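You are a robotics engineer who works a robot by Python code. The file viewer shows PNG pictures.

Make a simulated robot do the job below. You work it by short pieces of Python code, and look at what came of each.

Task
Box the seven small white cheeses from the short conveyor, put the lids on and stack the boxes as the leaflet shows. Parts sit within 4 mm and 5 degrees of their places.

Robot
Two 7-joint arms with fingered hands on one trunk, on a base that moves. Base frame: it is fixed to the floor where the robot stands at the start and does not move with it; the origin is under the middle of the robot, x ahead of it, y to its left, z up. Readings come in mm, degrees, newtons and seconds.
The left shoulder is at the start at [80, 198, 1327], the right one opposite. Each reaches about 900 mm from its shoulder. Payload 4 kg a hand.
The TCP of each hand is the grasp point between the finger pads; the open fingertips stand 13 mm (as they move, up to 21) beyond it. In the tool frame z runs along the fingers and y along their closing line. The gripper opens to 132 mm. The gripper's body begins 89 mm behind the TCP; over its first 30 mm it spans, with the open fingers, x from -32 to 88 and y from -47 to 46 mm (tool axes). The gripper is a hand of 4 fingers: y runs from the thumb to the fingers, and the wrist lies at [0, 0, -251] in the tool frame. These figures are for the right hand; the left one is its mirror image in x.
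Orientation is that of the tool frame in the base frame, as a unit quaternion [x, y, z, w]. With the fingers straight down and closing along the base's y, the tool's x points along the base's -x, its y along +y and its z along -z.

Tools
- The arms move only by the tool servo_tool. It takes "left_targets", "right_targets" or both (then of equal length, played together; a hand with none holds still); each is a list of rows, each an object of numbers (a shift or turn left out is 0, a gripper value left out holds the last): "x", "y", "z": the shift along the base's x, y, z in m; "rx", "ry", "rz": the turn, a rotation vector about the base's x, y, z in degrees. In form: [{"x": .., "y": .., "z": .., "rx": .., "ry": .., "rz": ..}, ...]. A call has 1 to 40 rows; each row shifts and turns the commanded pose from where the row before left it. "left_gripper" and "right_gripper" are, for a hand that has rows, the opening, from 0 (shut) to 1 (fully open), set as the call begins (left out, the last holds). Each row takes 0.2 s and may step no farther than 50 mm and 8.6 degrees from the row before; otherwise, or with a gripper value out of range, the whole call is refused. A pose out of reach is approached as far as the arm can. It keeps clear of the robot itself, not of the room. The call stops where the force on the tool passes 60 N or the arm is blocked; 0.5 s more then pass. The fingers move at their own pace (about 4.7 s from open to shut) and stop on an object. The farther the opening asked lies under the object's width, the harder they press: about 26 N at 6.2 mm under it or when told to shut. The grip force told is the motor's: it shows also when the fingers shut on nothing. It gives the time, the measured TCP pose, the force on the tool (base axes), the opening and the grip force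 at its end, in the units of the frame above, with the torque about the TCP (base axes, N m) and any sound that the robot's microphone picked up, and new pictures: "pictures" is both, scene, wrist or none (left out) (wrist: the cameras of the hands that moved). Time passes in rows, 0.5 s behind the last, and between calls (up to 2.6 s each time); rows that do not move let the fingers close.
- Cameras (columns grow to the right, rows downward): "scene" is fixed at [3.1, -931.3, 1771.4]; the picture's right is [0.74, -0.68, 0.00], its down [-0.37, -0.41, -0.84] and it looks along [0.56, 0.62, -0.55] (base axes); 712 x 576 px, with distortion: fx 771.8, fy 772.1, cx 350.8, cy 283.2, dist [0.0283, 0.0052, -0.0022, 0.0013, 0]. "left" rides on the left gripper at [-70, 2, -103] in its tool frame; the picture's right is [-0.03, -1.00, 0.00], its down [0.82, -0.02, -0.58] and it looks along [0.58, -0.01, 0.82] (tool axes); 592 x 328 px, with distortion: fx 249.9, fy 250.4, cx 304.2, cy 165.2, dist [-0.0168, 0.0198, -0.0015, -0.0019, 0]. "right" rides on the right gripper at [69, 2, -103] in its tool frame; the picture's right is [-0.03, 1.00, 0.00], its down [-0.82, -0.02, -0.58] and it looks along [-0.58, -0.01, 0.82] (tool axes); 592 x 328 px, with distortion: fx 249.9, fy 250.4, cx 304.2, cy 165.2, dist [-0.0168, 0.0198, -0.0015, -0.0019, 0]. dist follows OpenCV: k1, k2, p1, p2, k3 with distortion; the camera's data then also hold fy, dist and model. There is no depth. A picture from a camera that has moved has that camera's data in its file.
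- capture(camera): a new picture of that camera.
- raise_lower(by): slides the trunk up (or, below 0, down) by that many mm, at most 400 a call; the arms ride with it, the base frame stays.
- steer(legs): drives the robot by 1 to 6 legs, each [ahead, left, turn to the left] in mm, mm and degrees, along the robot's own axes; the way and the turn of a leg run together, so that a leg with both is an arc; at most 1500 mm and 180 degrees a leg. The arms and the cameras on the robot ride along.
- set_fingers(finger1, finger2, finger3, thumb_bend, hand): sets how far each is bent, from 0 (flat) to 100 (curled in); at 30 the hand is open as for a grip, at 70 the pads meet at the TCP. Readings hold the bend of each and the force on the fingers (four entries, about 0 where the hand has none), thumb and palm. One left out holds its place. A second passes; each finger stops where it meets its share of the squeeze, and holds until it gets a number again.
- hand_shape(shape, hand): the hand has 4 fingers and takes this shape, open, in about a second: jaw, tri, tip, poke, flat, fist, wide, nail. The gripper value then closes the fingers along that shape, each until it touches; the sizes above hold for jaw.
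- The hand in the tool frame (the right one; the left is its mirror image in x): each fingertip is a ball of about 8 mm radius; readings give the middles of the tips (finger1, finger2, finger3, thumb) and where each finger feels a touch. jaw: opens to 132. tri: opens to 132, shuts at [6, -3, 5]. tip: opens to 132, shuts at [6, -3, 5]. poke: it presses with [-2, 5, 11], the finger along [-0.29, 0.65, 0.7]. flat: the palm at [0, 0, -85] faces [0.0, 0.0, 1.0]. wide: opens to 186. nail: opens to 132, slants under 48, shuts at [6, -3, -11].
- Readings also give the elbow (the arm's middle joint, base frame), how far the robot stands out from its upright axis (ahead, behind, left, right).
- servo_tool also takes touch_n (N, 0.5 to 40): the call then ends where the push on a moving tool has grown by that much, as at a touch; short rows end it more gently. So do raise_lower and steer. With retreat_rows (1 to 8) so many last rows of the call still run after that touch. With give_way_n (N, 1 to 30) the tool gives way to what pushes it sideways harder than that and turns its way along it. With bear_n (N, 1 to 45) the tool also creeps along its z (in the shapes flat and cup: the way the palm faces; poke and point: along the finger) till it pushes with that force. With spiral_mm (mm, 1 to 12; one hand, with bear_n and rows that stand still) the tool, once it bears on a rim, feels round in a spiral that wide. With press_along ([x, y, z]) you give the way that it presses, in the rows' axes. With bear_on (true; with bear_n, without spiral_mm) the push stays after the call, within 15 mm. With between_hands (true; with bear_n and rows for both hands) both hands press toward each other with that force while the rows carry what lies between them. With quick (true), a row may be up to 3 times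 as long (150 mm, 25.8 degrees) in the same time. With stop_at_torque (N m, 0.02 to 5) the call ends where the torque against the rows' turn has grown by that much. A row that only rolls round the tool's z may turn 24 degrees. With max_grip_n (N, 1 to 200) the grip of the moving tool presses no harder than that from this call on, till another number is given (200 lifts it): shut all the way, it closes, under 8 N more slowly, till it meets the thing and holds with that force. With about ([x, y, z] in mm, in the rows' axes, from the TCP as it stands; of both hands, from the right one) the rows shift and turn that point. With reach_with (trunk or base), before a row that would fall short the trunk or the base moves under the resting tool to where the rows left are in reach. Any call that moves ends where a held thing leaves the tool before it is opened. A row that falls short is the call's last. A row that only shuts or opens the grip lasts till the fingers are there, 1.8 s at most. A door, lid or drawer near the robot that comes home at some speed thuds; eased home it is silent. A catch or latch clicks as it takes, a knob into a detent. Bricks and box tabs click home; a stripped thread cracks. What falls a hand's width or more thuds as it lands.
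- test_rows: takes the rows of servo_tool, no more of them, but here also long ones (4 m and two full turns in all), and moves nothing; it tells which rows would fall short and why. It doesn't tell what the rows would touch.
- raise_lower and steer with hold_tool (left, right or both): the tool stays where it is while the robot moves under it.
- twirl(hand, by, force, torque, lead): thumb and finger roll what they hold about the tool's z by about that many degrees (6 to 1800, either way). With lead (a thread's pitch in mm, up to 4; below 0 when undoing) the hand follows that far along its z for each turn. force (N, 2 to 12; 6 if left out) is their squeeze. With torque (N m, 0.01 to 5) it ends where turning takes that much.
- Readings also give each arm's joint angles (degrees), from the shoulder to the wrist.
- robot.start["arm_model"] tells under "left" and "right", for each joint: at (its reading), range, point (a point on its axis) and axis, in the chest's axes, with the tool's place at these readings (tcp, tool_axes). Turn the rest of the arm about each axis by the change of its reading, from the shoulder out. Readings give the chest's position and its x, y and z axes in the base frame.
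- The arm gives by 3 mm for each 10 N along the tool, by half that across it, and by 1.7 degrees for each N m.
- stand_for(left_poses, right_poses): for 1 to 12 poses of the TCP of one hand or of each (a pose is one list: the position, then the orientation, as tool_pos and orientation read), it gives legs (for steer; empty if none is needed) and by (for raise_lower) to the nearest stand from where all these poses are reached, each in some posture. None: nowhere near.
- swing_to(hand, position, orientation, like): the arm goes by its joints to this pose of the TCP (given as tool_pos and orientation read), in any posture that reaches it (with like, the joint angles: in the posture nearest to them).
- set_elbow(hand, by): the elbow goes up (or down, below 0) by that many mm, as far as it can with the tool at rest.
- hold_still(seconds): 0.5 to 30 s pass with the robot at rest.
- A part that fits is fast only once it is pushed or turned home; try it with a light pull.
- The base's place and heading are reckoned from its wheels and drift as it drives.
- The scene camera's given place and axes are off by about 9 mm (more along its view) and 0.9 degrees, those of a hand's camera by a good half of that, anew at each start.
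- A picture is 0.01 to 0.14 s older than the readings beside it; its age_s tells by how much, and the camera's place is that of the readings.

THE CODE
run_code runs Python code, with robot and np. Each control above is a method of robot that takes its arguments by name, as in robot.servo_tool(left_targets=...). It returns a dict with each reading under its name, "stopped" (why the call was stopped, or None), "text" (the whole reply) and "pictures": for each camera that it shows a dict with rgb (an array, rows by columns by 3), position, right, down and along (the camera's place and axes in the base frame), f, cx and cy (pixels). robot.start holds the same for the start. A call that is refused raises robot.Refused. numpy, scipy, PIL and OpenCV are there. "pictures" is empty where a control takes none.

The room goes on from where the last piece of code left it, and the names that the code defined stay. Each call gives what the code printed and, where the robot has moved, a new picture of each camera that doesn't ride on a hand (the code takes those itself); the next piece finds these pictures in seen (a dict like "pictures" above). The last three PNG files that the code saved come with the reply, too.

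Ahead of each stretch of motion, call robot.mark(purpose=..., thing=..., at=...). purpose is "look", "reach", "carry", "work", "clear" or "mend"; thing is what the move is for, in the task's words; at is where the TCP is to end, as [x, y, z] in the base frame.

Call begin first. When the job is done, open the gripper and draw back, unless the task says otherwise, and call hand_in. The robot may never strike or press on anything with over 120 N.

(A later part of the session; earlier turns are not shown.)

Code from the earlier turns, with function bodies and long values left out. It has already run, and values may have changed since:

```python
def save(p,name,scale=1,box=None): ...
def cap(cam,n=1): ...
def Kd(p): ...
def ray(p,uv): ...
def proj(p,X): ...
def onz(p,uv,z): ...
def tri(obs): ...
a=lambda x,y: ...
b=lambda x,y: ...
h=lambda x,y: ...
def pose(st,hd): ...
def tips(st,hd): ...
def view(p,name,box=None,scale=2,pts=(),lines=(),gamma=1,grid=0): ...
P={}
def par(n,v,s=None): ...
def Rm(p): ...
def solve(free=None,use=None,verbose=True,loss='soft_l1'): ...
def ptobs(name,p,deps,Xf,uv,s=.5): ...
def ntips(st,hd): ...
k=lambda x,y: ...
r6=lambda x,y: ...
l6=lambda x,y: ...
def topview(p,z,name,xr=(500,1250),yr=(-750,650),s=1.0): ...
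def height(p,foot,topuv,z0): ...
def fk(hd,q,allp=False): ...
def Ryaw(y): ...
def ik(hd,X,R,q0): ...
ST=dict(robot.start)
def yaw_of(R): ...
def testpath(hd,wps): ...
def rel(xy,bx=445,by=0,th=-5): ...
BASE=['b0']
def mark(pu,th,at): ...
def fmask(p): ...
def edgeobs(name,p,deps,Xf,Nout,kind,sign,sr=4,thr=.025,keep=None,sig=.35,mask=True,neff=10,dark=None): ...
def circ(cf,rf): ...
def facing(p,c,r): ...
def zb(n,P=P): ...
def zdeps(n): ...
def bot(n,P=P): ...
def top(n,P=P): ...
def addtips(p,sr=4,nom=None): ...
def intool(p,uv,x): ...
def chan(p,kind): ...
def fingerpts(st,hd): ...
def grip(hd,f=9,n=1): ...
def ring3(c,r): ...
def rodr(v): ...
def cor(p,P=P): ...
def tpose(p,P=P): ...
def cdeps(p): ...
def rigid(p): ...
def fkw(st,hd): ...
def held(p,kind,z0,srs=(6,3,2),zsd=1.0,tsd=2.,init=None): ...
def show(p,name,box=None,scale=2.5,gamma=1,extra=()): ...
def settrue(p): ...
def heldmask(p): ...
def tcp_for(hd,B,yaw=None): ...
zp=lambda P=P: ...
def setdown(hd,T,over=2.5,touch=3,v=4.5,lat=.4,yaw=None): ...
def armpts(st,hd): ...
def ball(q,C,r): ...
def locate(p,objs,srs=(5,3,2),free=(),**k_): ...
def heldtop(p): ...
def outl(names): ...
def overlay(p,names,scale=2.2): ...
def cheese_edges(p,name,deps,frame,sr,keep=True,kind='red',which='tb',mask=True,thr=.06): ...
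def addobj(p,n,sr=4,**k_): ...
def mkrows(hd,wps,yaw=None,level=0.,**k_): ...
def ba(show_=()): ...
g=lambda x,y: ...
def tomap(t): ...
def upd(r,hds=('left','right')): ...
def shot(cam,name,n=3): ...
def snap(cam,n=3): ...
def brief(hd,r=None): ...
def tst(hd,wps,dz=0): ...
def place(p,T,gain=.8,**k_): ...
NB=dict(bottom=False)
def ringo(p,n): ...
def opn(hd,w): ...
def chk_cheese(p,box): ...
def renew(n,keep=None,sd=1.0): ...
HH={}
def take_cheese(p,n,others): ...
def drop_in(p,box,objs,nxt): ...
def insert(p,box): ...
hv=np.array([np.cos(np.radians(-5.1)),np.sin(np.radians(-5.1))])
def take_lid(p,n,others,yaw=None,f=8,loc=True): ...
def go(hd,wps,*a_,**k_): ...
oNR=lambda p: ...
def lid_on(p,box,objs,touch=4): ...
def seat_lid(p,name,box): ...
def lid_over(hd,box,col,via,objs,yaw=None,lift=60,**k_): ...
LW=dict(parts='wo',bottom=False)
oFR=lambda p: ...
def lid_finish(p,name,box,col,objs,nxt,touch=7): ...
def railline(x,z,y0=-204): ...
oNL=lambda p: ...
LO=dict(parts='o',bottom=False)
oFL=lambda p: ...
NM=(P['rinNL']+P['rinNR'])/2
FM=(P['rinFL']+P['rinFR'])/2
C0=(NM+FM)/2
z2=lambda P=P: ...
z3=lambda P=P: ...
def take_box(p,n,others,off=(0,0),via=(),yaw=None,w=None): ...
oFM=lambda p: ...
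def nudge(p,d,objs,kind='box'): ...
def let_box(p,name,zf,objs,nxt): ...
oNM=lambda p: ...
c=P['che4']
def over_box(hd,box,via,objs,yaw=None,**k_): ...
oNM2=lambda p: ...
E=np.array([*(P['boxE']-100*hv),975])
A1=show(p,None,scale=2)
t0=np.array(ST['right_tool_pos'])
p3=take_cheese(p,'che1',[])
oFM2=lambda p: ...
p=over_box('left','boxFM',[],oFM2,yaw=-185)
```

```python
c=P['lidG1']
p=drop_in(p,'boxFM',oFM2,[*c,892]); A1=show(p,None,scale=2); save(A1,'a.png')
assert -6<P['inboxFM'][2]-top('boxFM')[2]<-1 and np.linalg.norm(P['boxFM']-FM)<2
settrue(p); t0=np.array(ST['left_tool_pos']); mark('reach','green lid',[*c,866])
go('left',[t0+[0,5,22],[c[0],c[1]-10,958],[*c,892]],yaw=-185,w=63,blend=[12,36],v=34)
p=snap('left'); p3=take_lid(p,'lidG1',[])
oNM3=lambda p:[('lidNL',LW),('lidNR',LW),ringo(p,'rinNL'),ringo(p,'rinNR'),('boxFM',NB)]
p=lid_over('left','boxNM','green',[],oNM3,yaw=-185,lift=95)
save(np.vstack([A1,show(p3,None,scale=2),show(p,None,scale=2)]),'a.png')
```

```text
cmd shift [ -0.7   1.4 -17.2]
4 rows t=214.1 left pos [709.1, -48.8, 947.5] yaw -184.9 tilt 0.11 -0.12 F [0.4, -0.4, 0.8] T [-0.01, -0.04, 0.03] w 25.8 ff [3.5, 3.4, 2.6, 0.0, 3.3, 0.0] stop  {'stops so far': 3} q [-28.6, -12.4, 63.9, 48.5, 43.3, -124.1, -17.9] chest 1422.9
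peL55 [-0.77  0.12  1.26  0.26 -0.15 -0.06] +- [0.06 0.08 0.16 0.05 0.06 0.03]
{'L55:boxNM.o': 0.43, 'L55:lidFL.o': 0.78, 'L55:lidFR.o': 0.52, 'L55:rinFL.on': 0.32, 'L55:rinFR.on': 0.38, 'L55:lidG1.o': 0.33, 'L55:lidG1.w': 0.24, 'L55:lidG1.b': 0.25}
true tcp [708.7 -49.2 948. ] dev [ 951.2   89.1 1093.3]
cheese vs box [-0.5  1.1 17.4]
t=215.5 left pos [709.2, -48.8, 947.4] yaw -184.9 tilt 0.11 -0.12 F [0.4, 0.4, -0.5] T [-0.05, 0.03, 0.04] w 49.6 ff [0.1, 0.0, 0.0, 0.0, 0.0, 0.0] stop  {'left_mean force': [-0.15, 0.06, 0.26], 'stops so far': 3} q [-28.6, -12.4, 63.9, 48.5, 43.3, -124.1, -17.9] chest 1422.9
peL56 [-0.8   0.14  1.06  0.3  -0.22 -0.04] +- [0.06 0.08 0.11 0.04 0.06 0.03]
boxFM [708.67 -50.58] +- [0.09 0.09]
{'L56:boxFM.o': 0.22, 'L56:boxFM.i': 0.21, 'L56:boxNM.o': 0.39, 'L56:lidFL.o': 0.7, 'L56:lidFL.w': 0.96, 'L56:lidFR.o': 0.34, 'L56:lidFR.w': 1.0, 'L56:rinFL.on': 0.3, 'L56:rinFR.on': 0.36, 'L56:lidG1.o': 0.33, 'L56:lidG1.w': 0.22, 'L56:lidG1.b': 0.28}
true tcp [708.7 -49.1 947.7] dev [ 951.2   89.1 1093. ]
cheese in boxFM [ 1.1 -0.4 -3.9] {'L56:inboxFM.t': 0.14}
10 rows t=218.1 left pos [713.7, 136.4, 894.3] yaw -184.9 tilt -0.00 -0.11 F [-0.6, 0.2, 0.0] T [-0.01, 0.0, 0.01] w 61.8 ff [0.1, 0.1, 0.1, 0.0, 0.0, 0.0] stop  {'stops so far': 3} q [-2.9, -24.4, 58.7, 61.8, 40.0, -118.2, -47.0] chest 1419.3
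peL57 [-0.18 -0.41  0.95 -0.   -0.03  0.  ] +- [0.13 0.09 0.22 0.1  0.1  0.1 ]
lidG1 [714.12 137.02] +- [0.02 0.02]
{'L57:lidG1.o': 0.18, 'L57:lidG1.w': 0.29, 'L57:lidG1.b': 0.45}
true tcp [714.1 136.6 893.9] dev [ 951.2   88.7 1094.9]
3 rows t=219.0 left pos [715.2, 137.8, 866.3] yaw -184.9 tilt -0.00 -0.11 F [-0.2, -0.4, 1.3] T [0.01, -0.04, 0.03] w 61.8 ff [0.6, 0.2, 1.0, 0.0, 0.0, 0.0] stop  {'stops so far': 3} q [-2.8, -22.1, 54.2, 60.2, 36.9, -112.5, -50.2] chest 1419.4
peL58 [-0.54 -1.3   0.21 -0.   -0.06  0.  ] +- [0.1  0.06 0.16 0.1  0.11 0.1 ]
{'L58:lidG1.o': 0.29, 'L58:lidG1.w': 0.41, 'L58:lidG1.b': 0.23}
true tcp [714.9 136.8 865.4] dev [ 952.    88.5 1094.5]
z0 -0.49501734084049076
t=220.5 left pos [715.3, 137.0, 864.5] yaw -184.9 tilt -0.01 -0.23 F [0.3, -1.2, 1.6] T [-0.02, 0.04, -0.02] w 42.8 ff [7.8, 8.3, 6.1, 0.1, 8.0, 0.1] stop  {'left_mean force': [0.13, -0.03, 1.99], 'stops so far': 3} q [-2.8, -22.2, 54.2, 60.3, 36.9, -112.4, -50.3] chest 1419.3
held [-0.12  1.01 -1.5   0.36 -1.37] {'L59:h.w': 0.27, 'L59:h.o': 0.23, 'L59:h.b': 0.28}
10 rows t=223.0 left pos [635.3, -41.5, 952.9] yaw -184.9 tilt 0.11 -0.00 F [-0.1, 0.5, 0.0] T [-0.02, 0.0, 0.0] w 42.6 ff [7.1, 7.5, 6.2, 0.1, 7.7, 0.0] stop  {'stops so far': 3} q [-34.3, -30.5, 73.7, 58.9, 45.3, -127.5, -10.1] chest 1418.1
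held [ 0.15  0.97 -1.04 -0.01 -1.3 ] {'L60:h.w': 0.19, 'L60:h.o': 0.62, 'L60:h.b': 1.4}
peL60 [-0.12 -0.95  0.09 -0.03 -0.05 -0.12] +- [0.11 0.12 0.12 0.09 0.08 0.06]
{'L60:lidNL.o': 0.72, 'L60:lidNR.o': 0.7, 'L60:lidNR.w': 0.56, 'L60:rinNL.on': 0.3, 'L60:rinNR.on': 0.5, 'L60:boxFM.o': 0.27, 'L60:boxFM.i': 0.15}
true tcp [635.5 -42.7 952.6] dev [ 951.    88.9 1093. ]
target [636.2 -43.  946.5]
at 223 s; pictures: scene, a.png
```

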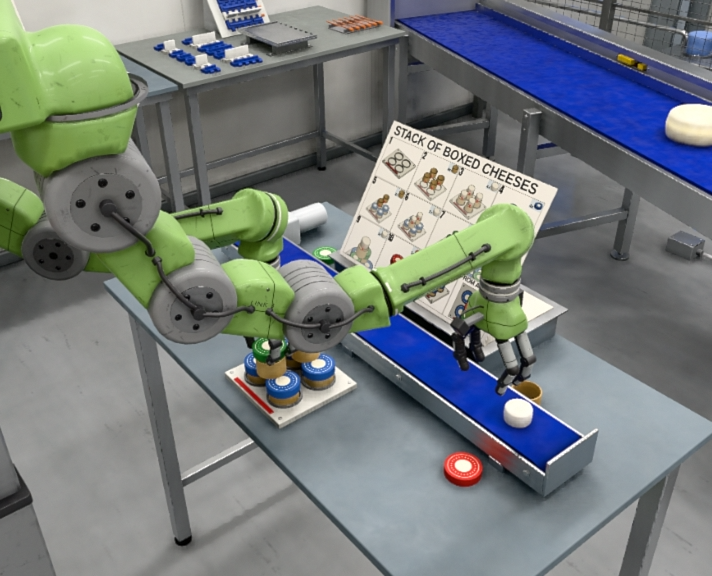

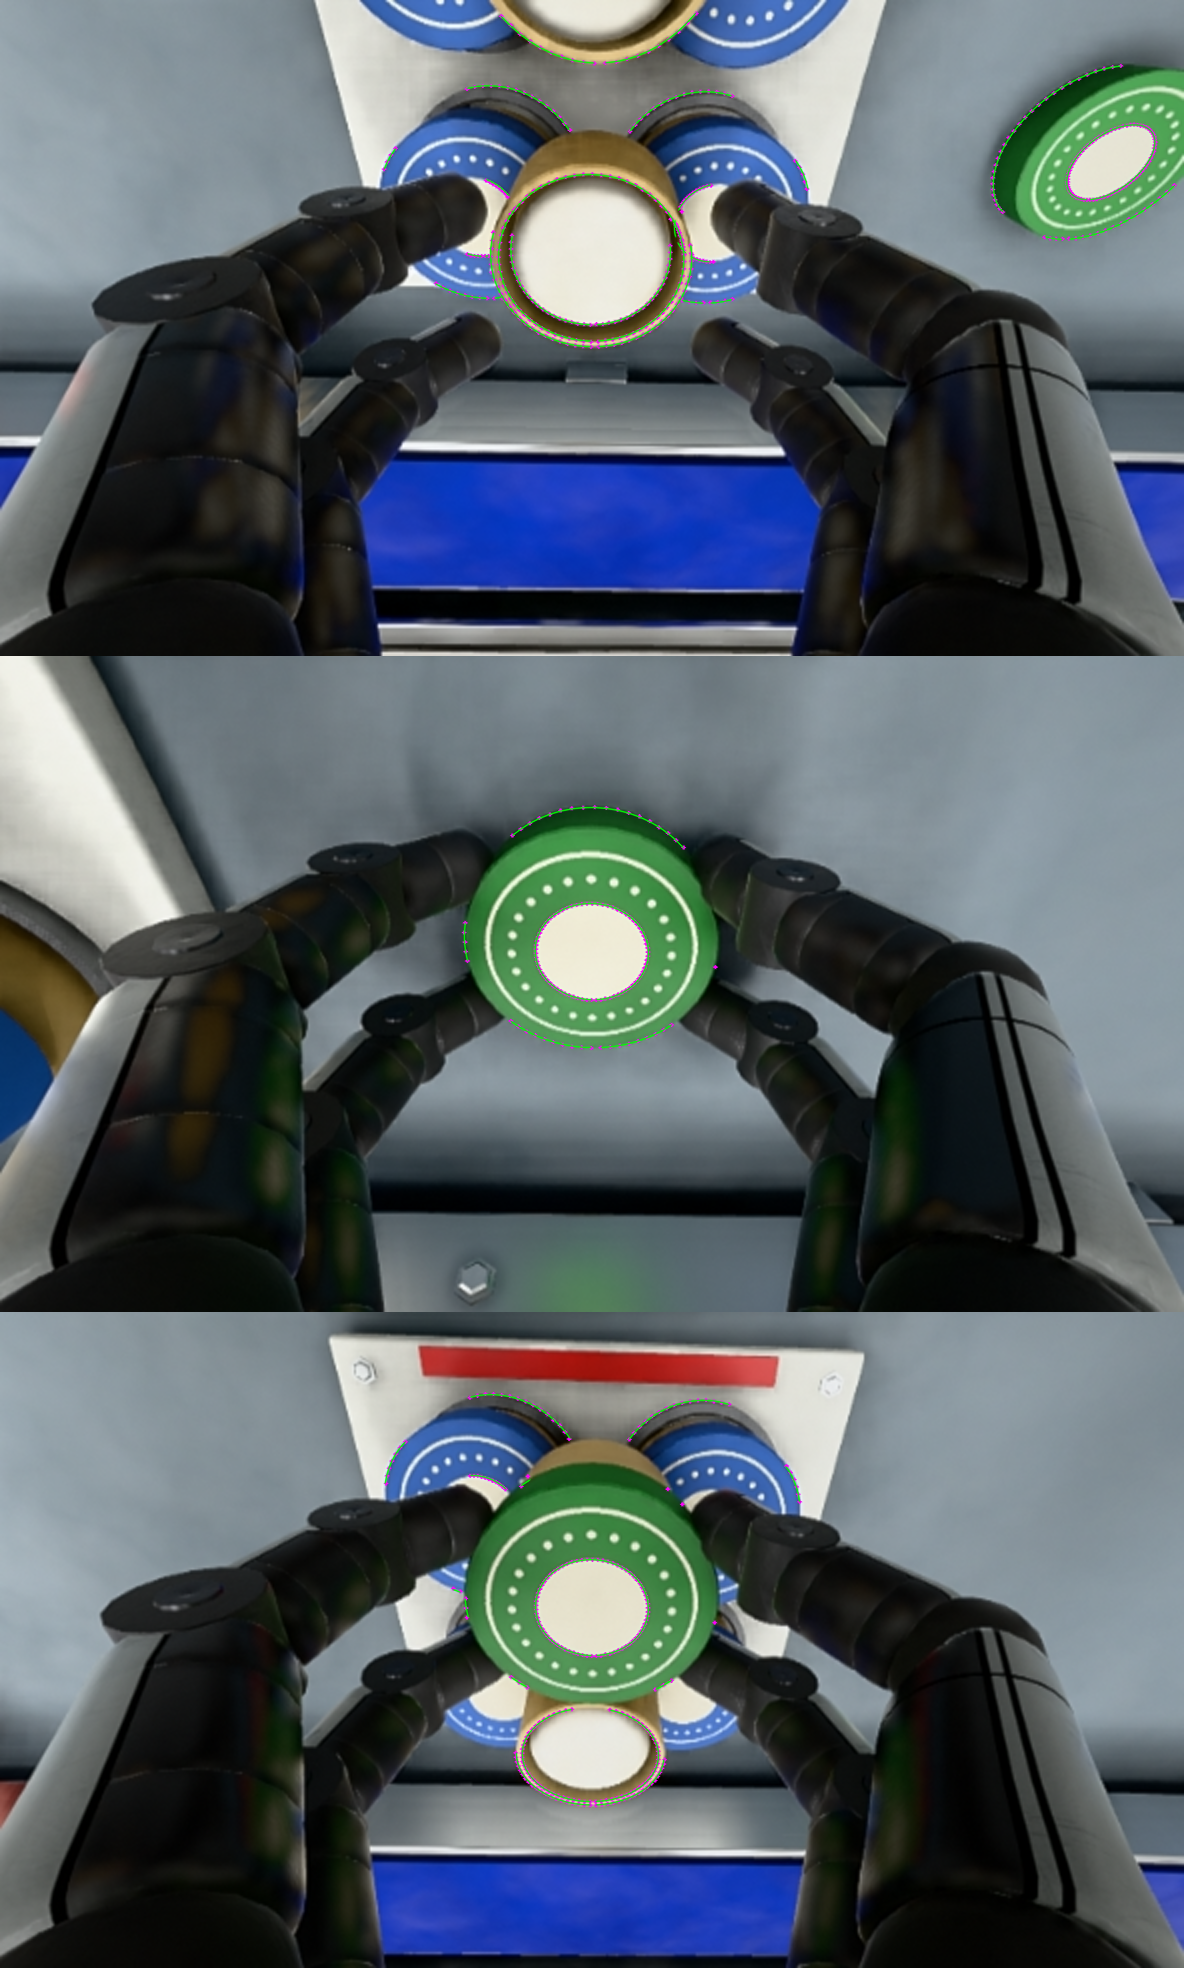

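```python
c=P['lidG2']; E=np.array([*(c-105*hv),962])
p=lid_finish(p,'lidNM','boxNM','green',oNM3,E); A1=show(p,None,scale=2); save(A1,'a.png')
assert np.linalg.norm(P['lidNM']-NM)<2.5
settrue(p); t0=np.array(ST['left_tool_pos']); mark('reach','green lid',[*c,866])
go('left',[t0+[0,0,40],E],yaw=-275,w=63,blend=16,yspan=(.08,1))
upd(robot.steer(legs=[[105,0,0]])); brief('left');brief('right');print(ST['robot x, y, heading'])
par('b4',P['b3'],[6,6,.7,.08,.08,.7]); BASE[0]='b4'
pr=snap('right');pl=snap('left')
rest=['boxE','lidG2','lidR','che7']
save(np.vstack([overlay(pr,rest),overlay(pl,rest)]),'b.png')
```

```text
7 rows t=225.3 left pos [638.2, -43.4, 935.5] yaw -184.9 tilt 0.22 -0.24 F [0.1, 0.3, 1.6] T [0.0, 0.01, 0.02] w 42.7 ff [7.8, 8.4, 6.9, 0.0, 8.1, 0.0] stop stopped in row 7 (left hand): the force on the tool changed by as much as was asked; the commanded pose now li {'stops so far': 3} q [-34.1, -29.3, 70.4, 58.8, 43.1, -123.7, -12.7] chest 1418.0
held [ 0.22  0.85 -1.1   0.47 -2.01] {'L61:h.w': 0.24, 'L61:h.o': 0.87, 'L61:h.b': 1.6}
peL61 [-0.9  -0.01 -0.07  0.    0.05 -0.08] +- [0.09 0.1  0.11 0.09 0.09 0.06]
{'L61:lidNL.o': 0.46, 'L61:lidNR.o': 0.43, 'L61:rinNL.on': 0.48, 'L61:rinNR.on': 0.45, 'L61:boxFM.o': 0.34, 'L61:boxFM.i': 0.14}
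true tcp [636.8 -43.1 934.7] dev [ 951.7   88.9 1097.2]
lid top vs box top [1.  0.1 2.9]
t=226.7 left pos [636.1, -42.1, 934.6] yaw -184.9 tilt 0.22 -0.24 F [0.2, -0.6, 0.1] T [0.0, 0.0, -0.03] w 55.0 ff [0.0, 0.1, 0.1, 0.0, 0.0, 0.0] stop  {'left_mean force': [-0.14, -0.03, 1.04], 'stops so far': 3} q [-34.1, -29.3, 70.4, 58.8, 43.0, -123.6, -12.7] chest 1418.1
peL62 [-0.24 -0.65  0.03 -0.    0.01 -0.08] +- [0.08 0.09 0.1  0.08 0.07 0.06]
lidNM [636.43 -43.66] +- [0.13 0.11]
{'L62:lidNM.o': 1.07, 'L62:lidNM.w': 0.33, 'L62:lidNL.o': 1.58, 'L62:lidNL.w': 1.08, 'L62:lidNR.o': 0.91, 'L62:lidNR.w': 1.18, 'L62:rinNL.on': 0.55, 'L62:rinNR.on': 0.26, 'L62:boxFM.o': 0.33, 'L62:boxFM.i': 0.16}
true tcp [636.5 -42.8 934.1] dev [ 951.4   89.1 1096.6]
[[-17.6, 36.4, 4.3], [18.0, 36.3, 5.0], [17.9, -35.2, 4.0], [-17.8, -36.3, 5.4]]
15 rows t=230.7 left pos [911.3, 251.1, 961.6] yaw -275.3 tilt -0.24 0.09 F [1.7, -0.1, -0.5] T [0.01, -0.01, 0.01] w 62.6 ff [0.1, 0.1, 0.0, 0.0, 0.1, 0.1] stop  {'stops so far': 3} q [11.4, 32.5, 24.9, 39.0, 40.0, -118.7, -151.4] chest 1418.2
t=232.7 left pos [1016.9, 240.1, 962.0] yaw -275.5 tilt -0.25 -0.07 F [0.8, -0.3, -0.8] T [0.01, 0.02, -0.01] w 62.6 ff [0.0, 0.0, 0.0, 0.1, 0.0, 0.0] stop  {'stops so far': 3} q [11.6, 32.4, 25.1, 39.1, 40.5, -118.9, -151.5] chest 1419.5
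t=232.7 right pos [936.7, -378.0, 974.0] yaw -4.6 tilt -0.11 0.00 F [0.5, 0.2, -0.1] T [0.0, -0.01, 0.02] w 60.1 ff [0.0, 0.0, 0.0, 0.0, 0.0, 0.0] stop  {'stops so far': 3} q [12.5, 25.7, 27.2, 50.3, 133.5, 129.2, 30.4] chest 1419.5
[366.4, -11.2, -5.3]
at 233 s; pictures: scene, a.png, b.png
```

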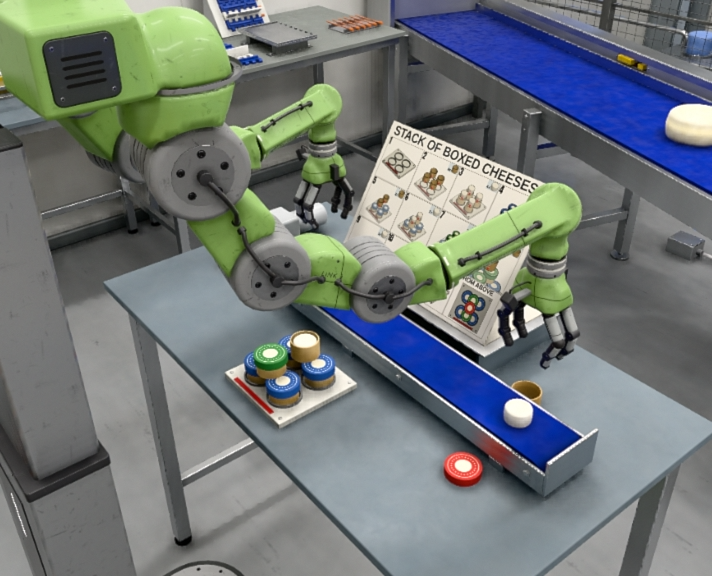

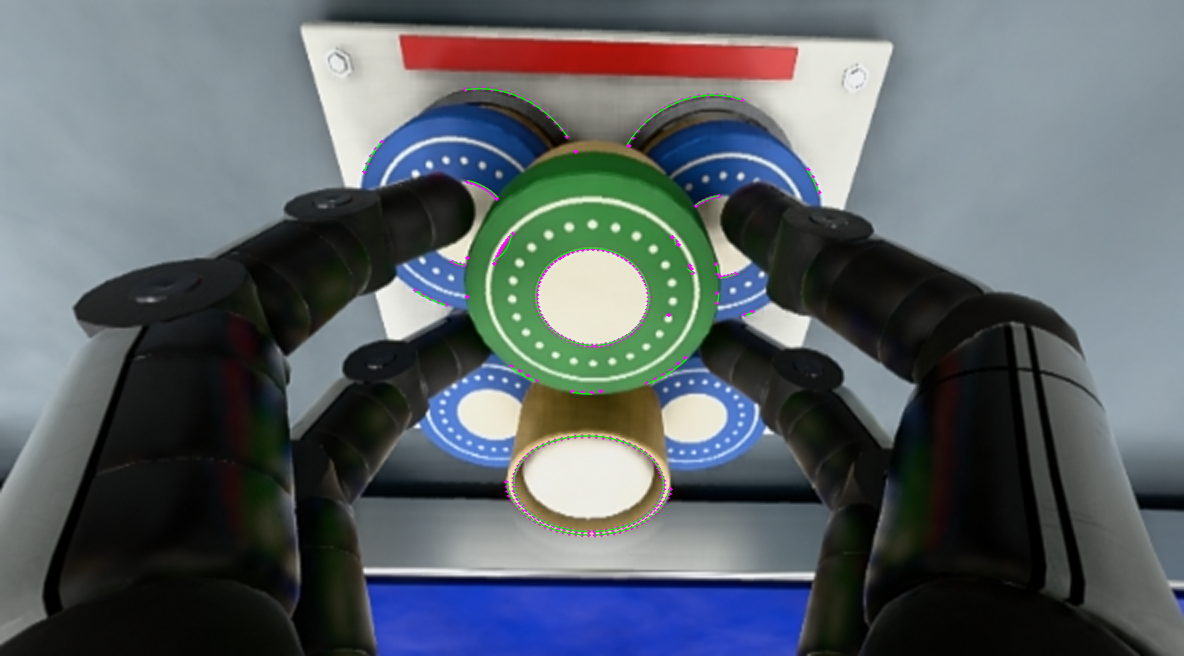

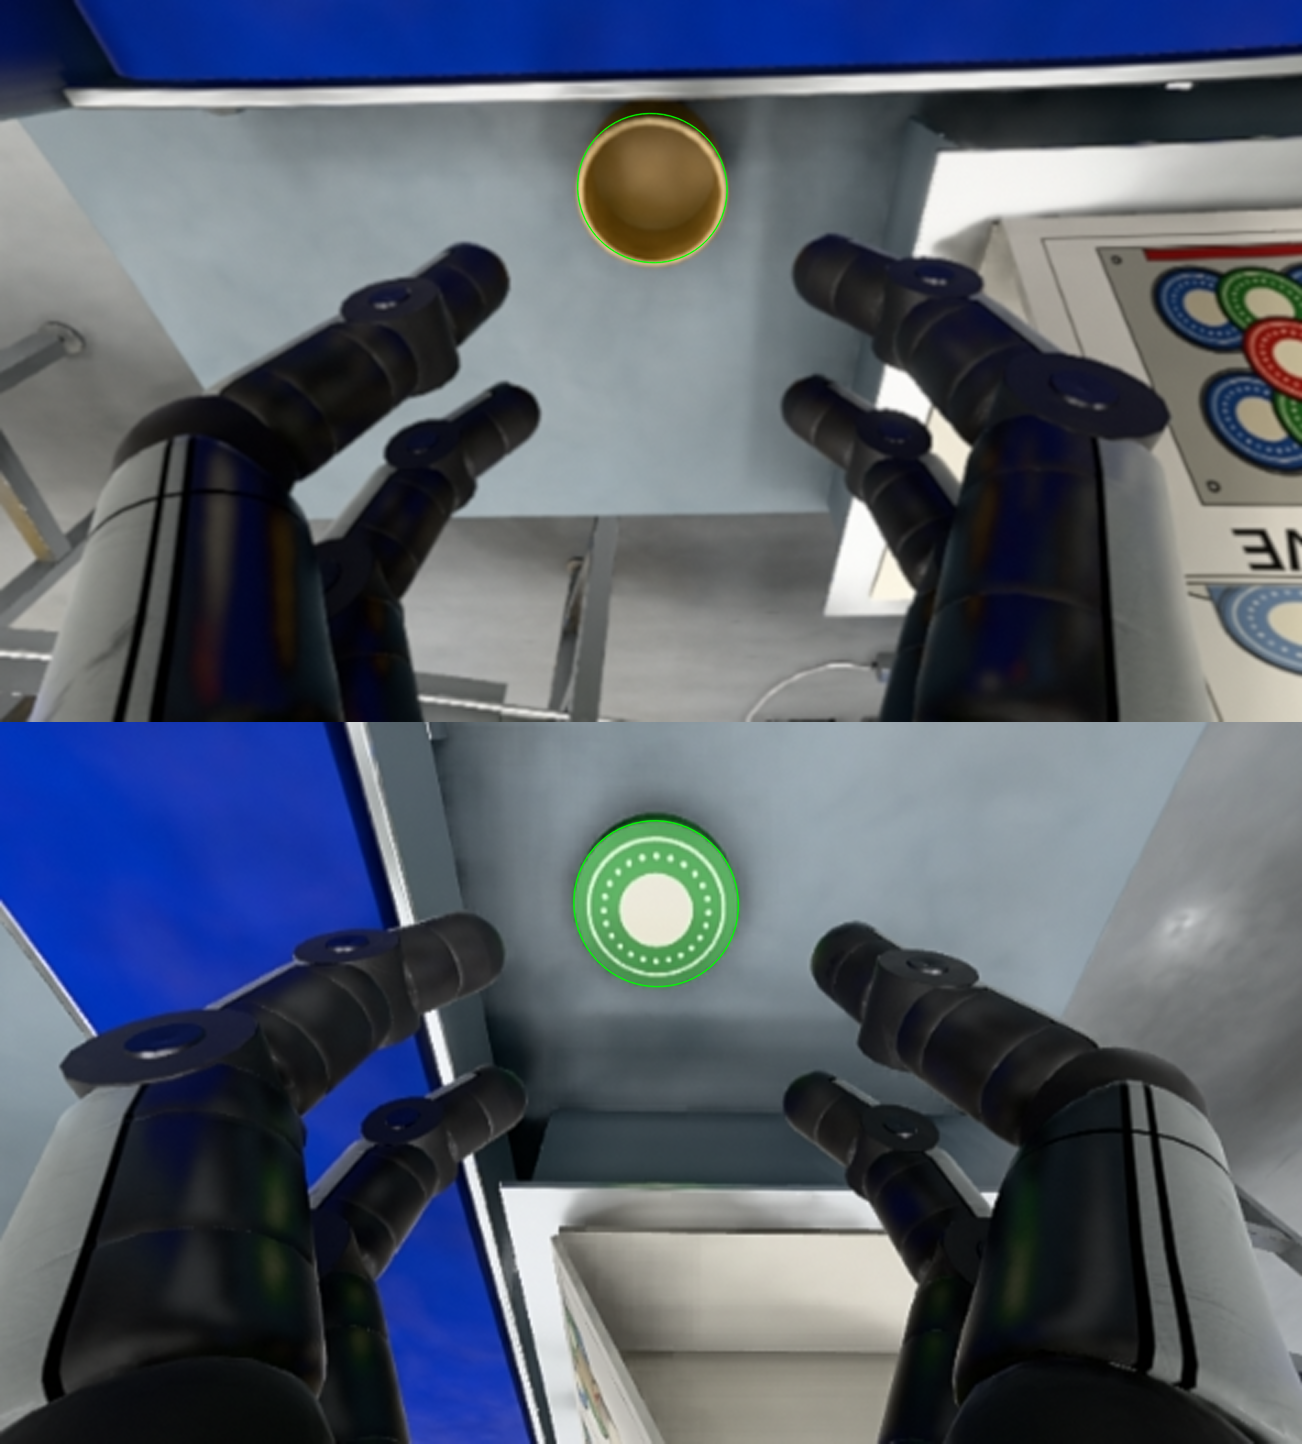

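```python
for sr in (4,2):
    addobj(pr,'boxE',sr,bottom=False); addobj(pl,'lidG2',sr)
    solve(['b4',pr['pe'],pl['pe']],verbose=sr==2)
print('far rail',onz(cor(pl),[g(372,0+10),g(412,195),g(455,355)],912),onz(cor(pr),[g(650,101),g(500,103)],912),'flange',onz(cor(pr),g(935,152),918.4),onz(cor(pl),g(500,1184-722),918.4))
settrue(pl); c=P['lidG2']
go('left',[[c[0]+.5,c[1],890]],yaw=-266,v=22)
p=snap('left'); p3=take_lid(p,'lidG2',[])
t0=np.array(ST['left_tool_pos']); T=tcp_for('left',top('boxFM'),-185)
mark('carry','green lid',T-[0,0,11.5])
go('left',[t0+[0,0,95],[880,222,972],T+[12,16,28],T+[0,0,8]],yaw=-185,blend=[28,50,14],v=40,yspan=(.3,.95))
oFM3=lambda p:[('lidNM',LO),('lidFL',LW),('lidFR',LW),ringo(p,'rinFL'),ringo(p,'rinFR')]
p=snap('left'); held(p,'lid',HH['left'][2],srs=(3,2),tsd=1.5,zsd=.5,init=HH['left']); heldmask(p); locate(p,oFM3(p),srs=(6,3,2))
print('target',tcp_for('left',top('boxFM')))
save(np.vstack([show(p3,None,scale=2),show(p,None,scale=2)]),'a.png')
```

```text
b4 [-2.95  0.19 -0.17  0.01 -0.1   0.03] +- [0.53 0.69 0.51 0.06 0.07 0.09]
peR57 [-0.05 -0.    0.01 -0.   -0.01 -0.  ] +- [0.69 0.52 0.58 0.1  0.1  0.1 ]
peL63 [ 0.04  0.02  0.88  0.01  0.   -0.  ] +- [0.69 0.52 0.57 0.1  0.1  0.1 ]
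far rail [[955.  299.8 912. ]
 [949.6 257.2 912. ]
 [945.9 203.9 912. ]] [[ 893.4 -374.1  912. ]
 [ 889.4 -414.8  912. ]] flange [ 913.5 -297.3  918.4] [951.9 160.2 918.4]
5 rows t=234.4 left pos [1014.6, 242.0, 889.9] yaw -265.9 tilt 0.01 -0.16 F [-0.3, -0.2, 0.2] T [0.02, -0.01, 0.01] w 62.6 ff [0.1, 0.0, 0.0, 0.1, 0.0, 0.0] stop  {'stops so far': 3} q [11.6, 38.0, 13.0, 33.2, 31.5, -101.2, -150.9] chest 1418.2
peL64 [-1.76 -0.84  0.68 -0.05  0.01 -0.  ] +- [0.1  0.14 0.22 0.1  0.1  0.1 ]
lidG2 [1015.17  240.02] +- [0.06 0.06]
{'L64:lidG2.o': 0.29, 'L64:lidG2.w': 0.29, 'L64:lidG2.b': 0.38}
true tcp [1013.5  241.   890. ] dev [1055.7   81.5 1097.1]
3 rows t=235.9 left pos [1016.3, 239.4, 866.7] yaw -265.9 tilt 0.01 -0.16 F [0.6, 0.2, -0.1] T [-0.01, 0.03, -0.03] w 62.6 ff [0.1, 0.0, 0.0, 0.0, 0.0, 0.0] stop  {'stops so far': 3} q [11.4, 42.9, 6.8, 29.0, 28.3, -93.8, -153.9] chest 1418.2
peL65 [-1.34 -0.69  0.62 -0.06  0.    0.  ] +- [0.06 0.1  0.16 0.11 0.1  0.1 ]
{'L65:lidG2.o': 0.31, 'L65:lidG2.w': 0.41, 'L65:lidG2.b': 0.28}
true tcp [1015.2  238.6  866.6] dev [1055.7   80.1 1097.9]
z0 0.6534378531908942
t=237.2 left pos [1016.2, 239.4, 866.7] yaw -265.9 tilt 0.01 -0.16 F [-0.2, -0.5, -1.2] T [0.03, -0.02, -0.02] w 44.8 ff [6.9, 5.8, 6.2, 0.0, 6.4, 0.0] stop  {'left_mean force': [-0.09, 0.18, -0.18], 'stops so far': 3} q [11.4, 42.9, 6.8, 29.0, 28.3, -93.8, -153.9] chest 1418.2
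held [-0.99  0.67 -0.23  0.32 -0.67] {'L66:h.w': 0.26, 'L66:h.o': 0.24, 'L66:h.b': 0.24}
18 rows t=241.3 left pos [711.5, -49.2, 957.8] yaw -185.0 tilt 0.23 -0.01 F [0.6, 0.8, 0.0] T [0.02, 0.01, -0.01] w 44.5 ff [7.4, 6.1, 6.9, 0.0, 6.7, 0.1] stop  {'stops so far': 3} q [-37.2, -39.2, 80.4, 59.6, 43.7, -125.0, -8.7] chest 1419.4
held [-0.76  0.56  0.03  0.13 -0.37] {'L67:h.w': 0.21, 'L67:h.o': 0.28}
peL67 [-1.86 -1.31  0.2   0.09 -0.04  0.13] +- [0.07 0.12 0.17 0.09 0.06 0.05]
{'L67:lidNM.o': 0.62, 'L67:lidFL.o': 0.79, 'L67:lidFL.w': 0.3, 'L67:lidFR.o': 0.21, 'L67:lidFR.w': 1.26, 'L67:rinFL.on': 0.48, 'L67:rinFR.on': 0.58}
true tcp [709.5 -50.4 956.6] dev [1055.3   79.8 1099.1]
target [709.6 -50.1 947.6]
at 241 s; pictures: scene, a.png
```

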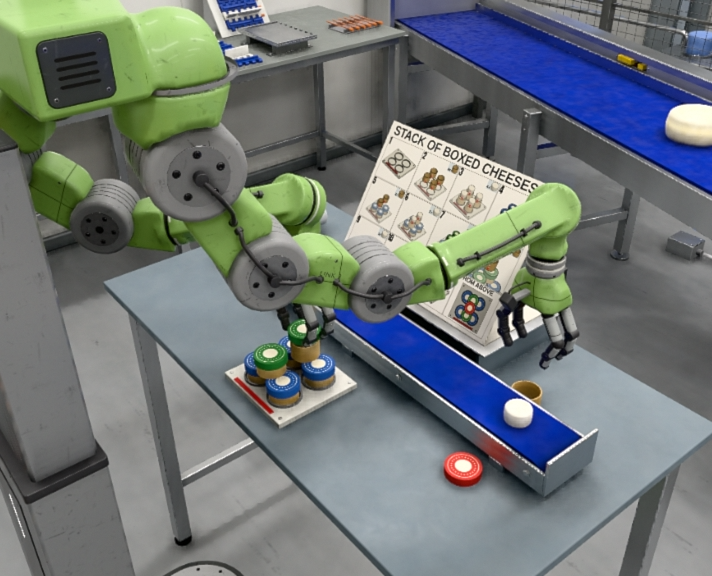

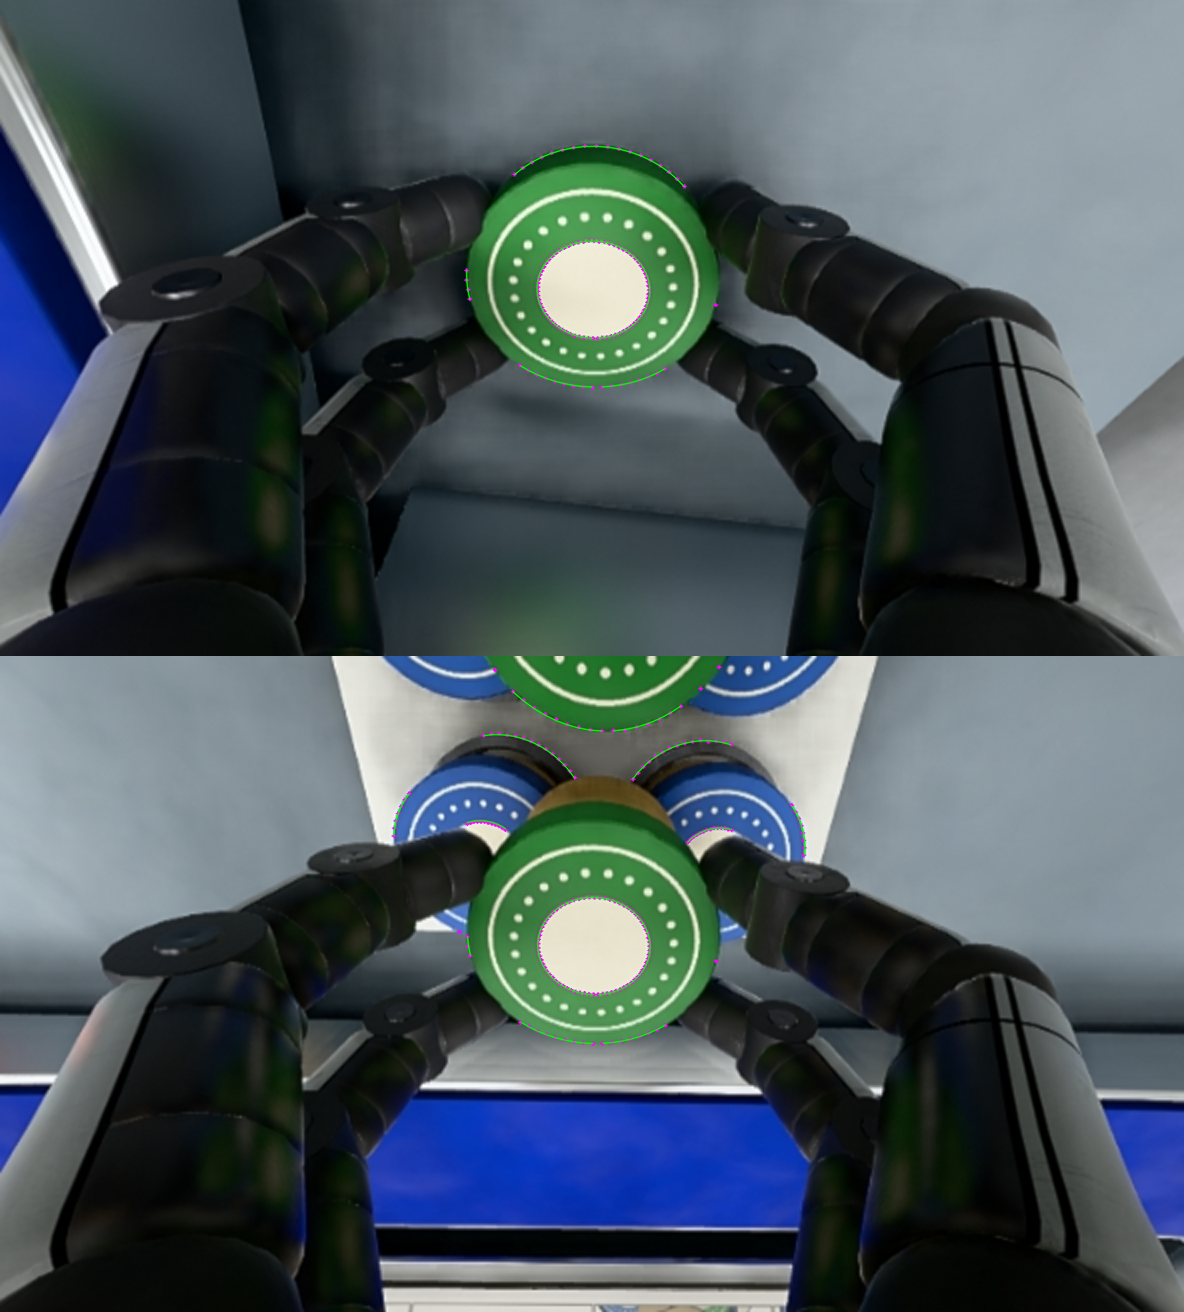

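```python
E=np.array([865,150,1000.])
p=lid_finish(p,'lidFM','boxFM','green',oFM3,E); A1=show(p,None,scale=2); save(A1,'a.png')
assert np.linalg.norm(P['lidFM']-FM)<2.8
settrue(p); t0=np.array(ST['left_tool_pos'])
go('left',[t0+[0,0,40],E],yaw=-185,blend=16)
pr=snap('right'); locate(pr,[('boxE',NB)]); c=P['boxE']
p3=take_box(pr,'boxE',[],off=(1,0),via=[[c[0]+2,c[1]-1,935]],yaw=-5)
t0=np.array(ST['right_tool_pos']); T=tcp_for('right',[*C0,z3()],-5)
mark('carry','box',T)
go('right',[t0+[1,0,100],[840,-340,988],T+[14,-22,28],T+[0,0,9]],yaw=-5,blend=[28,40,14],v=38)
oC=lambda p:[('lidNM',LW),('lidFM',LW),('lidNL',LW),('lidNR',LW)]
p=snap('right'); held(p,'box',HH['right'][2],init=HH['right']); heldmask(p); locate(p,oC(p),srs=(6,3,2))
print(tcp_for('right',[*C0,z3()]))
save(np.vstack([A1,show(p3,None,scale=2),show(p,None,scale=2)]),'a.png')
```

```text
8 rows t=243.5 left pos [709.8, -50.1, 936.6] yaw -185.2 tilt 0.11 -0.12 F [-0.2, 0.2, 0.9] T [-0.01, 0.01, 0.0] w 44.0 ff [7.8, 6.4, 6.7, 0.0, 7.4, 0.0] stop stopped in row 8 (left hand): the force on the tool changed by as much as was asked; the commanded pose now li {'stops so far': 3} q [-37.1, -37.4, 76.9, 58.9, 41.5, -121.2, -11.1] chest 1419.3
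held [-0.78  0.3  -0.12 -0.21 -0.85] {'L68:h.w': 0.26, 'L68:h.o': 0.79, 'L68:h.b': 1.47}
peL68 [-0.14 -0.62  1.04  0.1  -0.09  0.21] +- [0.05 0.09 0.18 0.09 0.05 0.06]
{'L68:lidNM.o': 0.63, 'L68:lidFL.o': 0.66, 'L68:lidFR.o': 1.27, 'L68:rinFL.on': 0.62, 'L68:rinFR.on': 0.47}
true tcp [710.6 -51.2 936.7] dev [1056.4   78.8 1104.2]
lid top vs box top [ 1.1 -0.9  3.9]
t=245.5 left pos [711.1, -49.6, 935.0] yaw -185.2 tilt 0.11 -0.12 F [0.7, -0.8, 0.2] T [-0.03, -0.01, 0.0] w 55.0 ff [0.1, 0.0, 0.1, 0.1, 0.1, 0.0] stop  {'left_mean force': [-0.13, 0.06, 0.67], 'stops so far': 3} q [-36.9, -37.4, 76.6, 59.0, 41.4, -121.0, -11.4] chest 1419.4
peL69 [-0.79 -1.08  0.64  0.16 -0.07  0.23] +- [0.05 0.08 0.13 0.09 0.05 0.05]
lidFM [709.75 -51.21] +- [0.1 0.1]
{'L69:lidFM.o': 0.46, 'L69:lidFM.w': 0.19, 'L69:lidNM.o': 0.6, 'L69:lidFL.o': 1.5, 'L69:lidFL.w': 0.93, 'L69:lidFR.o': 1.05, 'L69:lidFR.w': 1.82, 'L69:rinFL.on': 0.64, 'L69:rinFR.on': 0.64}
true tcp [711.  -50.2 935.1] dev [1056.8   79.8 1102.7]
[[-18.1, 36.0, 5.6], [17.8, 34.8, 5.4], [17.4, -36.2, 5.4], [-17.8, -34.9, 5.0]]
10 rows t=248.1 left pos [866.5, 151.4, 1001.4] yaw -184.9 tilt 0.22 -0.24 F [-0.5, 0.0, -0.1] T [-0.01, 0.02, -0.01] w 55.0 ff [0.0, 0.0, 0.0, 0.1, 0.1, 0.0] stop  {'stops so far': 3} q [1.6, -20.3, 77.4, 49.1, 50.1, -134.3, -41.5] chest 1419.3
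peR58 [ 0.1   0.17  0.11  0.01 -0.01 -0.  ] +- [0.23 0.19 0.41 0.1  0.1  0.1 ]
{'R58:boxE.o': 0.26, 'R58:boxE.i': 0.19}
true tcp [ 934.  -376.8  976. ] dev [1055.3  -97.  1044.3]
6 rows t=249.7 right pos [929.0, -378.5, 879.7] yaw -5.3 tilt -0.13 -0.22 F [0.2, 0.8, 0.4] T [0.0, -0.01, -0.01] w 60.1 ff [0.0, 0.0, 0.0, 0.0, 0.0, 0.0] stop  {'stops so far': 3} q [12.8, 30.9, 12.3, 45.1, 146.0, 106.6, 43.3] chest 1419.3
peR59 [-0.13 -0.37 -0.09  0.   -0.01  0.  ] +- [0.14 0.06 0.17 0.1  0.1  0.1 ]
{'R59:boxE.o': 0.23, 'R59:boxE.i': 0.23, 'R59:boxE.b': 1.75}
true tcp [ 928.9 -379.5  879.2] dev [1054.5  -97.3 1043.8]
z0 -5.42831984143902
t=251.1 right pos [929.0, -378.4, 879.6] yaw -5.2 tilt -0.01 -0.23 F [-0.6, -0.4, 0.0] T [-0.02, 0.05, 0.0] w 36.2 ff [6.5, 6.1, 6.8, 0.1, 5.5, 0.1] stop  {'right_mean force': [-0.02, 0.12, 0.05], 'stops so far': 3} q [12.8, 30.8, 12.3, 45.2, 146.0, 106.6, 43.3] chest 1419.3
held [-0.28 -0.31 -5.91 -0.43  0.22] {'R60:h.i': 0.16, 'R60:h.o': 0.37, 'R60:h.b': 2.3}
17 rows t=255.5 right pos [673.7, -47.3, 970.2] yaw -5.2 tilt -0.12 -0.22 F [-0.1, -0.3, 0.3] T [0.01, -0.01, -0.01] w 37.0 ff [8.2, 7.8, 7.7, 0.1, 7.9, 0.1] stop  {'stops so far': 3} q [-39.1, -25.1, 42.0, 99.4, 111.5, 157.4, 60.7] chest 1424.4
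held [-0.06 -0.16 -6.47 -0.27  0.42] {'R61:h.i': 0.18, 'R61:h.o': 0.37, 'R61:h.b': 0.49}
peR61 [-1.1  -0.77  0.85 -0.07 -0.01 -0.07] +- [0.1  0.09 0.13 0.07 0.08 0.07]
{'R61:lidNM.o': 0.38, 'R61:lidNM.w': 0.15, 'R61:lidNL.o': 0.48, 'R61:lidNL.w': 0.32, 'R61:lidNR.o': 0.26, 'R61:lidNR.w': 0.47}
true tcp [672.7 -47.  972.1] dev [1054.4  -98.  1043.5]
[673.2 -46.4 962.8]
at 256 s; pictures: scene, a.png
```

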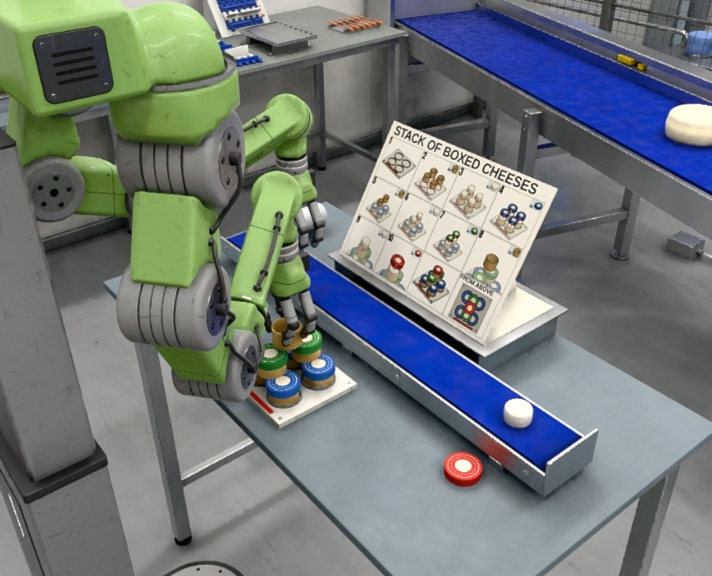

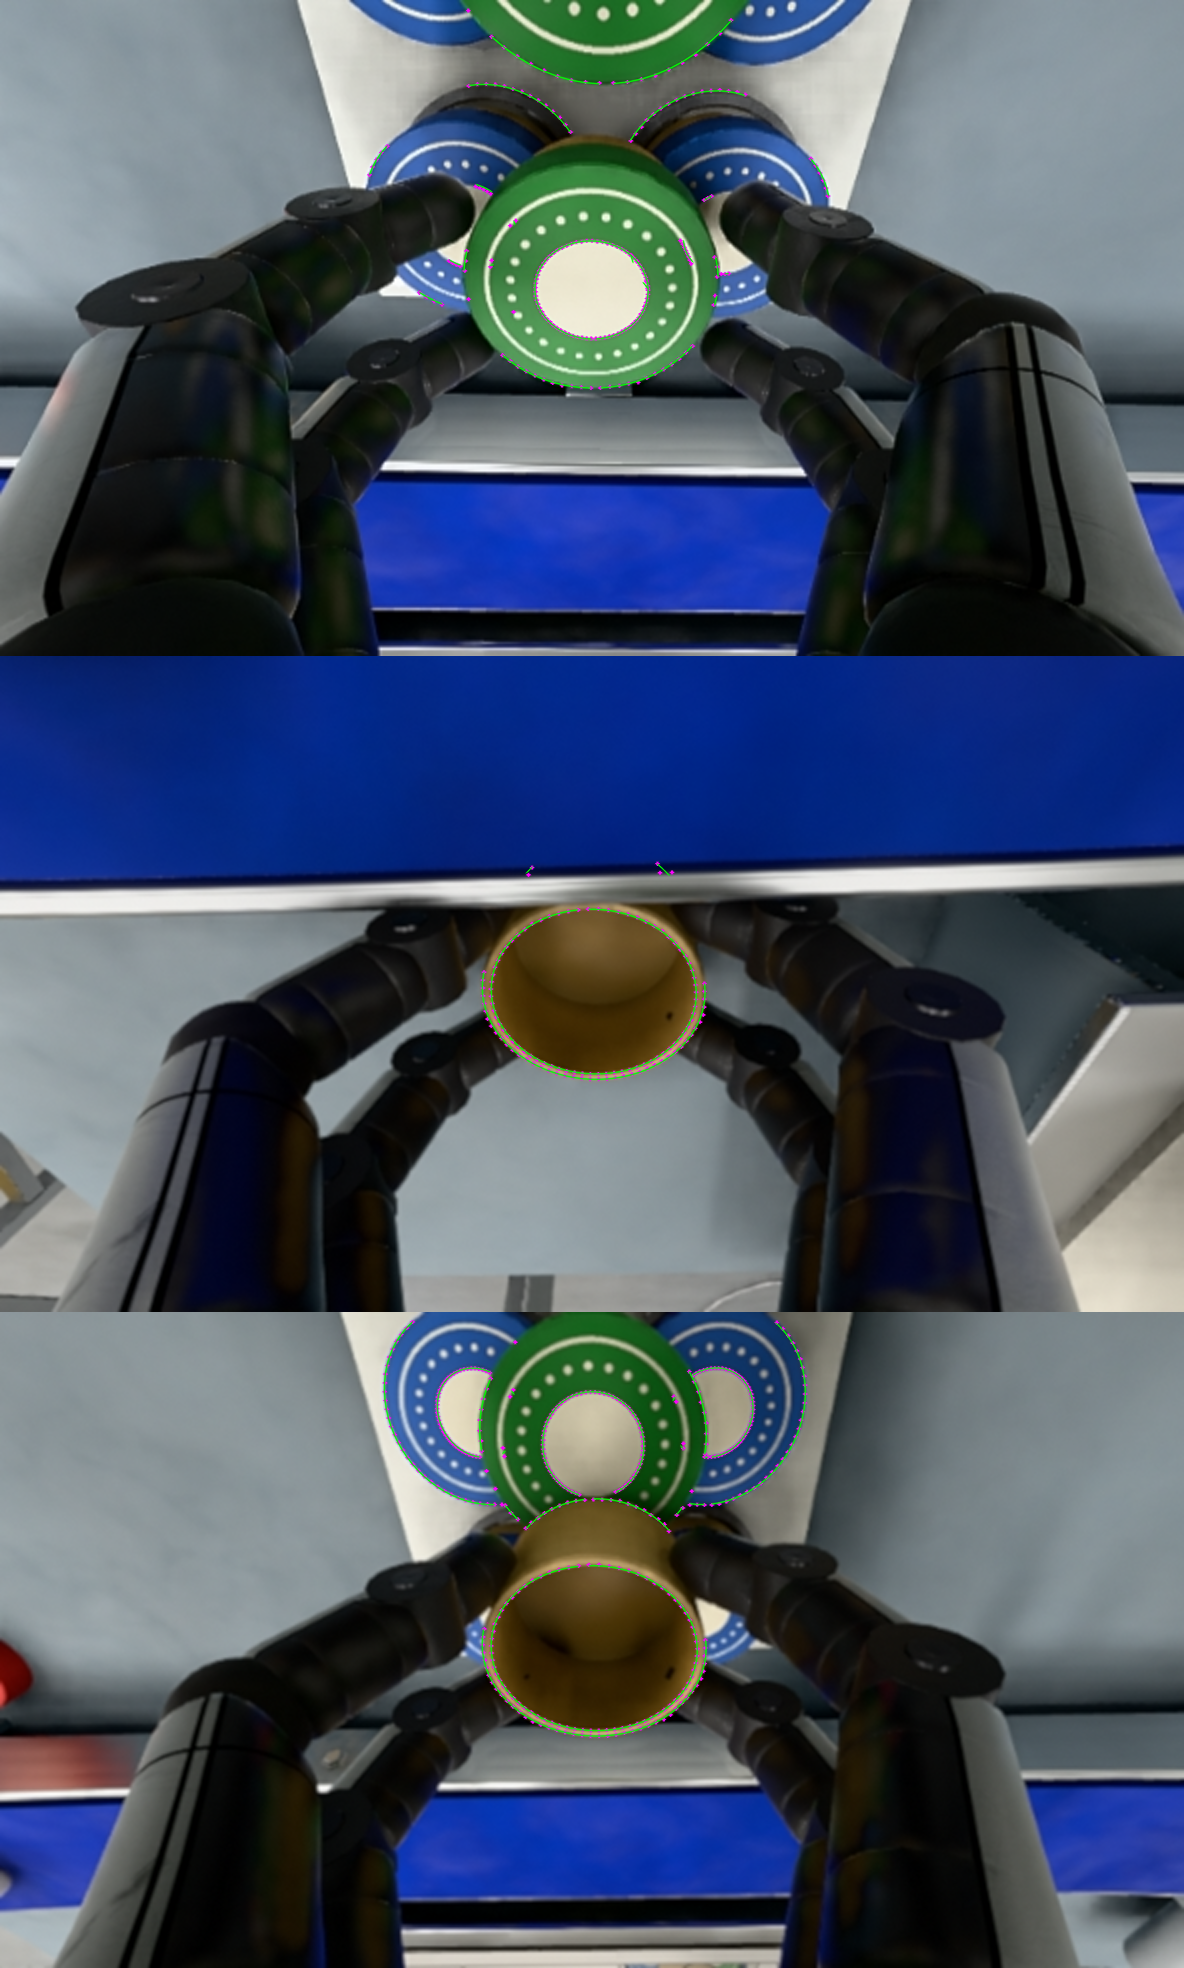

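```python
place(p,np.array([672.9,-46.3,962.8]),gain=.8)
p=snap('right'); held(p,'box',-6.3,init=HH['right']); heldmask(p); locate(p,oC(p)); print(heldtop(p),C0,z3()+P['hb'])
show(p,'a.png',scale=2)
print(tst('right',[[*C0,1025,-5],[820,-300,1010,-5],[*P['che7'],970,-5]]))
```

```text
cmd shift [ 0.1  0.6 -9.3]
4 rows t=256.9 right pos [673.5, -45.6, 964.1] yaw -5.2 tilt -0.12 -0.22 F [0.2, -0.6, 0.3] T [0.02, 0.03, 0.0] w 36.8 ff [8.6, 7.8, 8.4, 0.1, 7.7, 0.1] stop stopped in row 4 (right hand): the force on the tool changed by as much as was asked; the commanded pose now l {'stops so far': 3} q [-39.2, -24.5, 40.2, 99.2, 114.7, 153.8, 64.0] chest 1423.1
held [-0.2  -0.2  -6.34 -0.27  0.18] {'R62:h.i': 0.13, 'R62:h.o': 0.35, 'R62:h.b': 0.78}
peR62 [-0.95 -0.63 -0.12  0.1   0.13  0.  ] +- [0.09 0.08 0.09 0.07 0.08 0.06]
{'R62:lidNM.o': 0.55, 'R62:lidNM.w': 0.13, 'R62:lidFM.o': 0.8, 'R62:lidNL.o': 0.41, 'R62:lidNL.w': 0.26, 'R62:lidNR.o': 0.35, 'R62:lidNR.w': 0.42}
true tcp [673.3 -46.3 963.9] dev [1054.8  -97.8 1047.2]
[673.4 -46.5 970.3] [673.  -46.4] [969.2]
every row is in reach
at 257 s; pictures: scene, a.png
```

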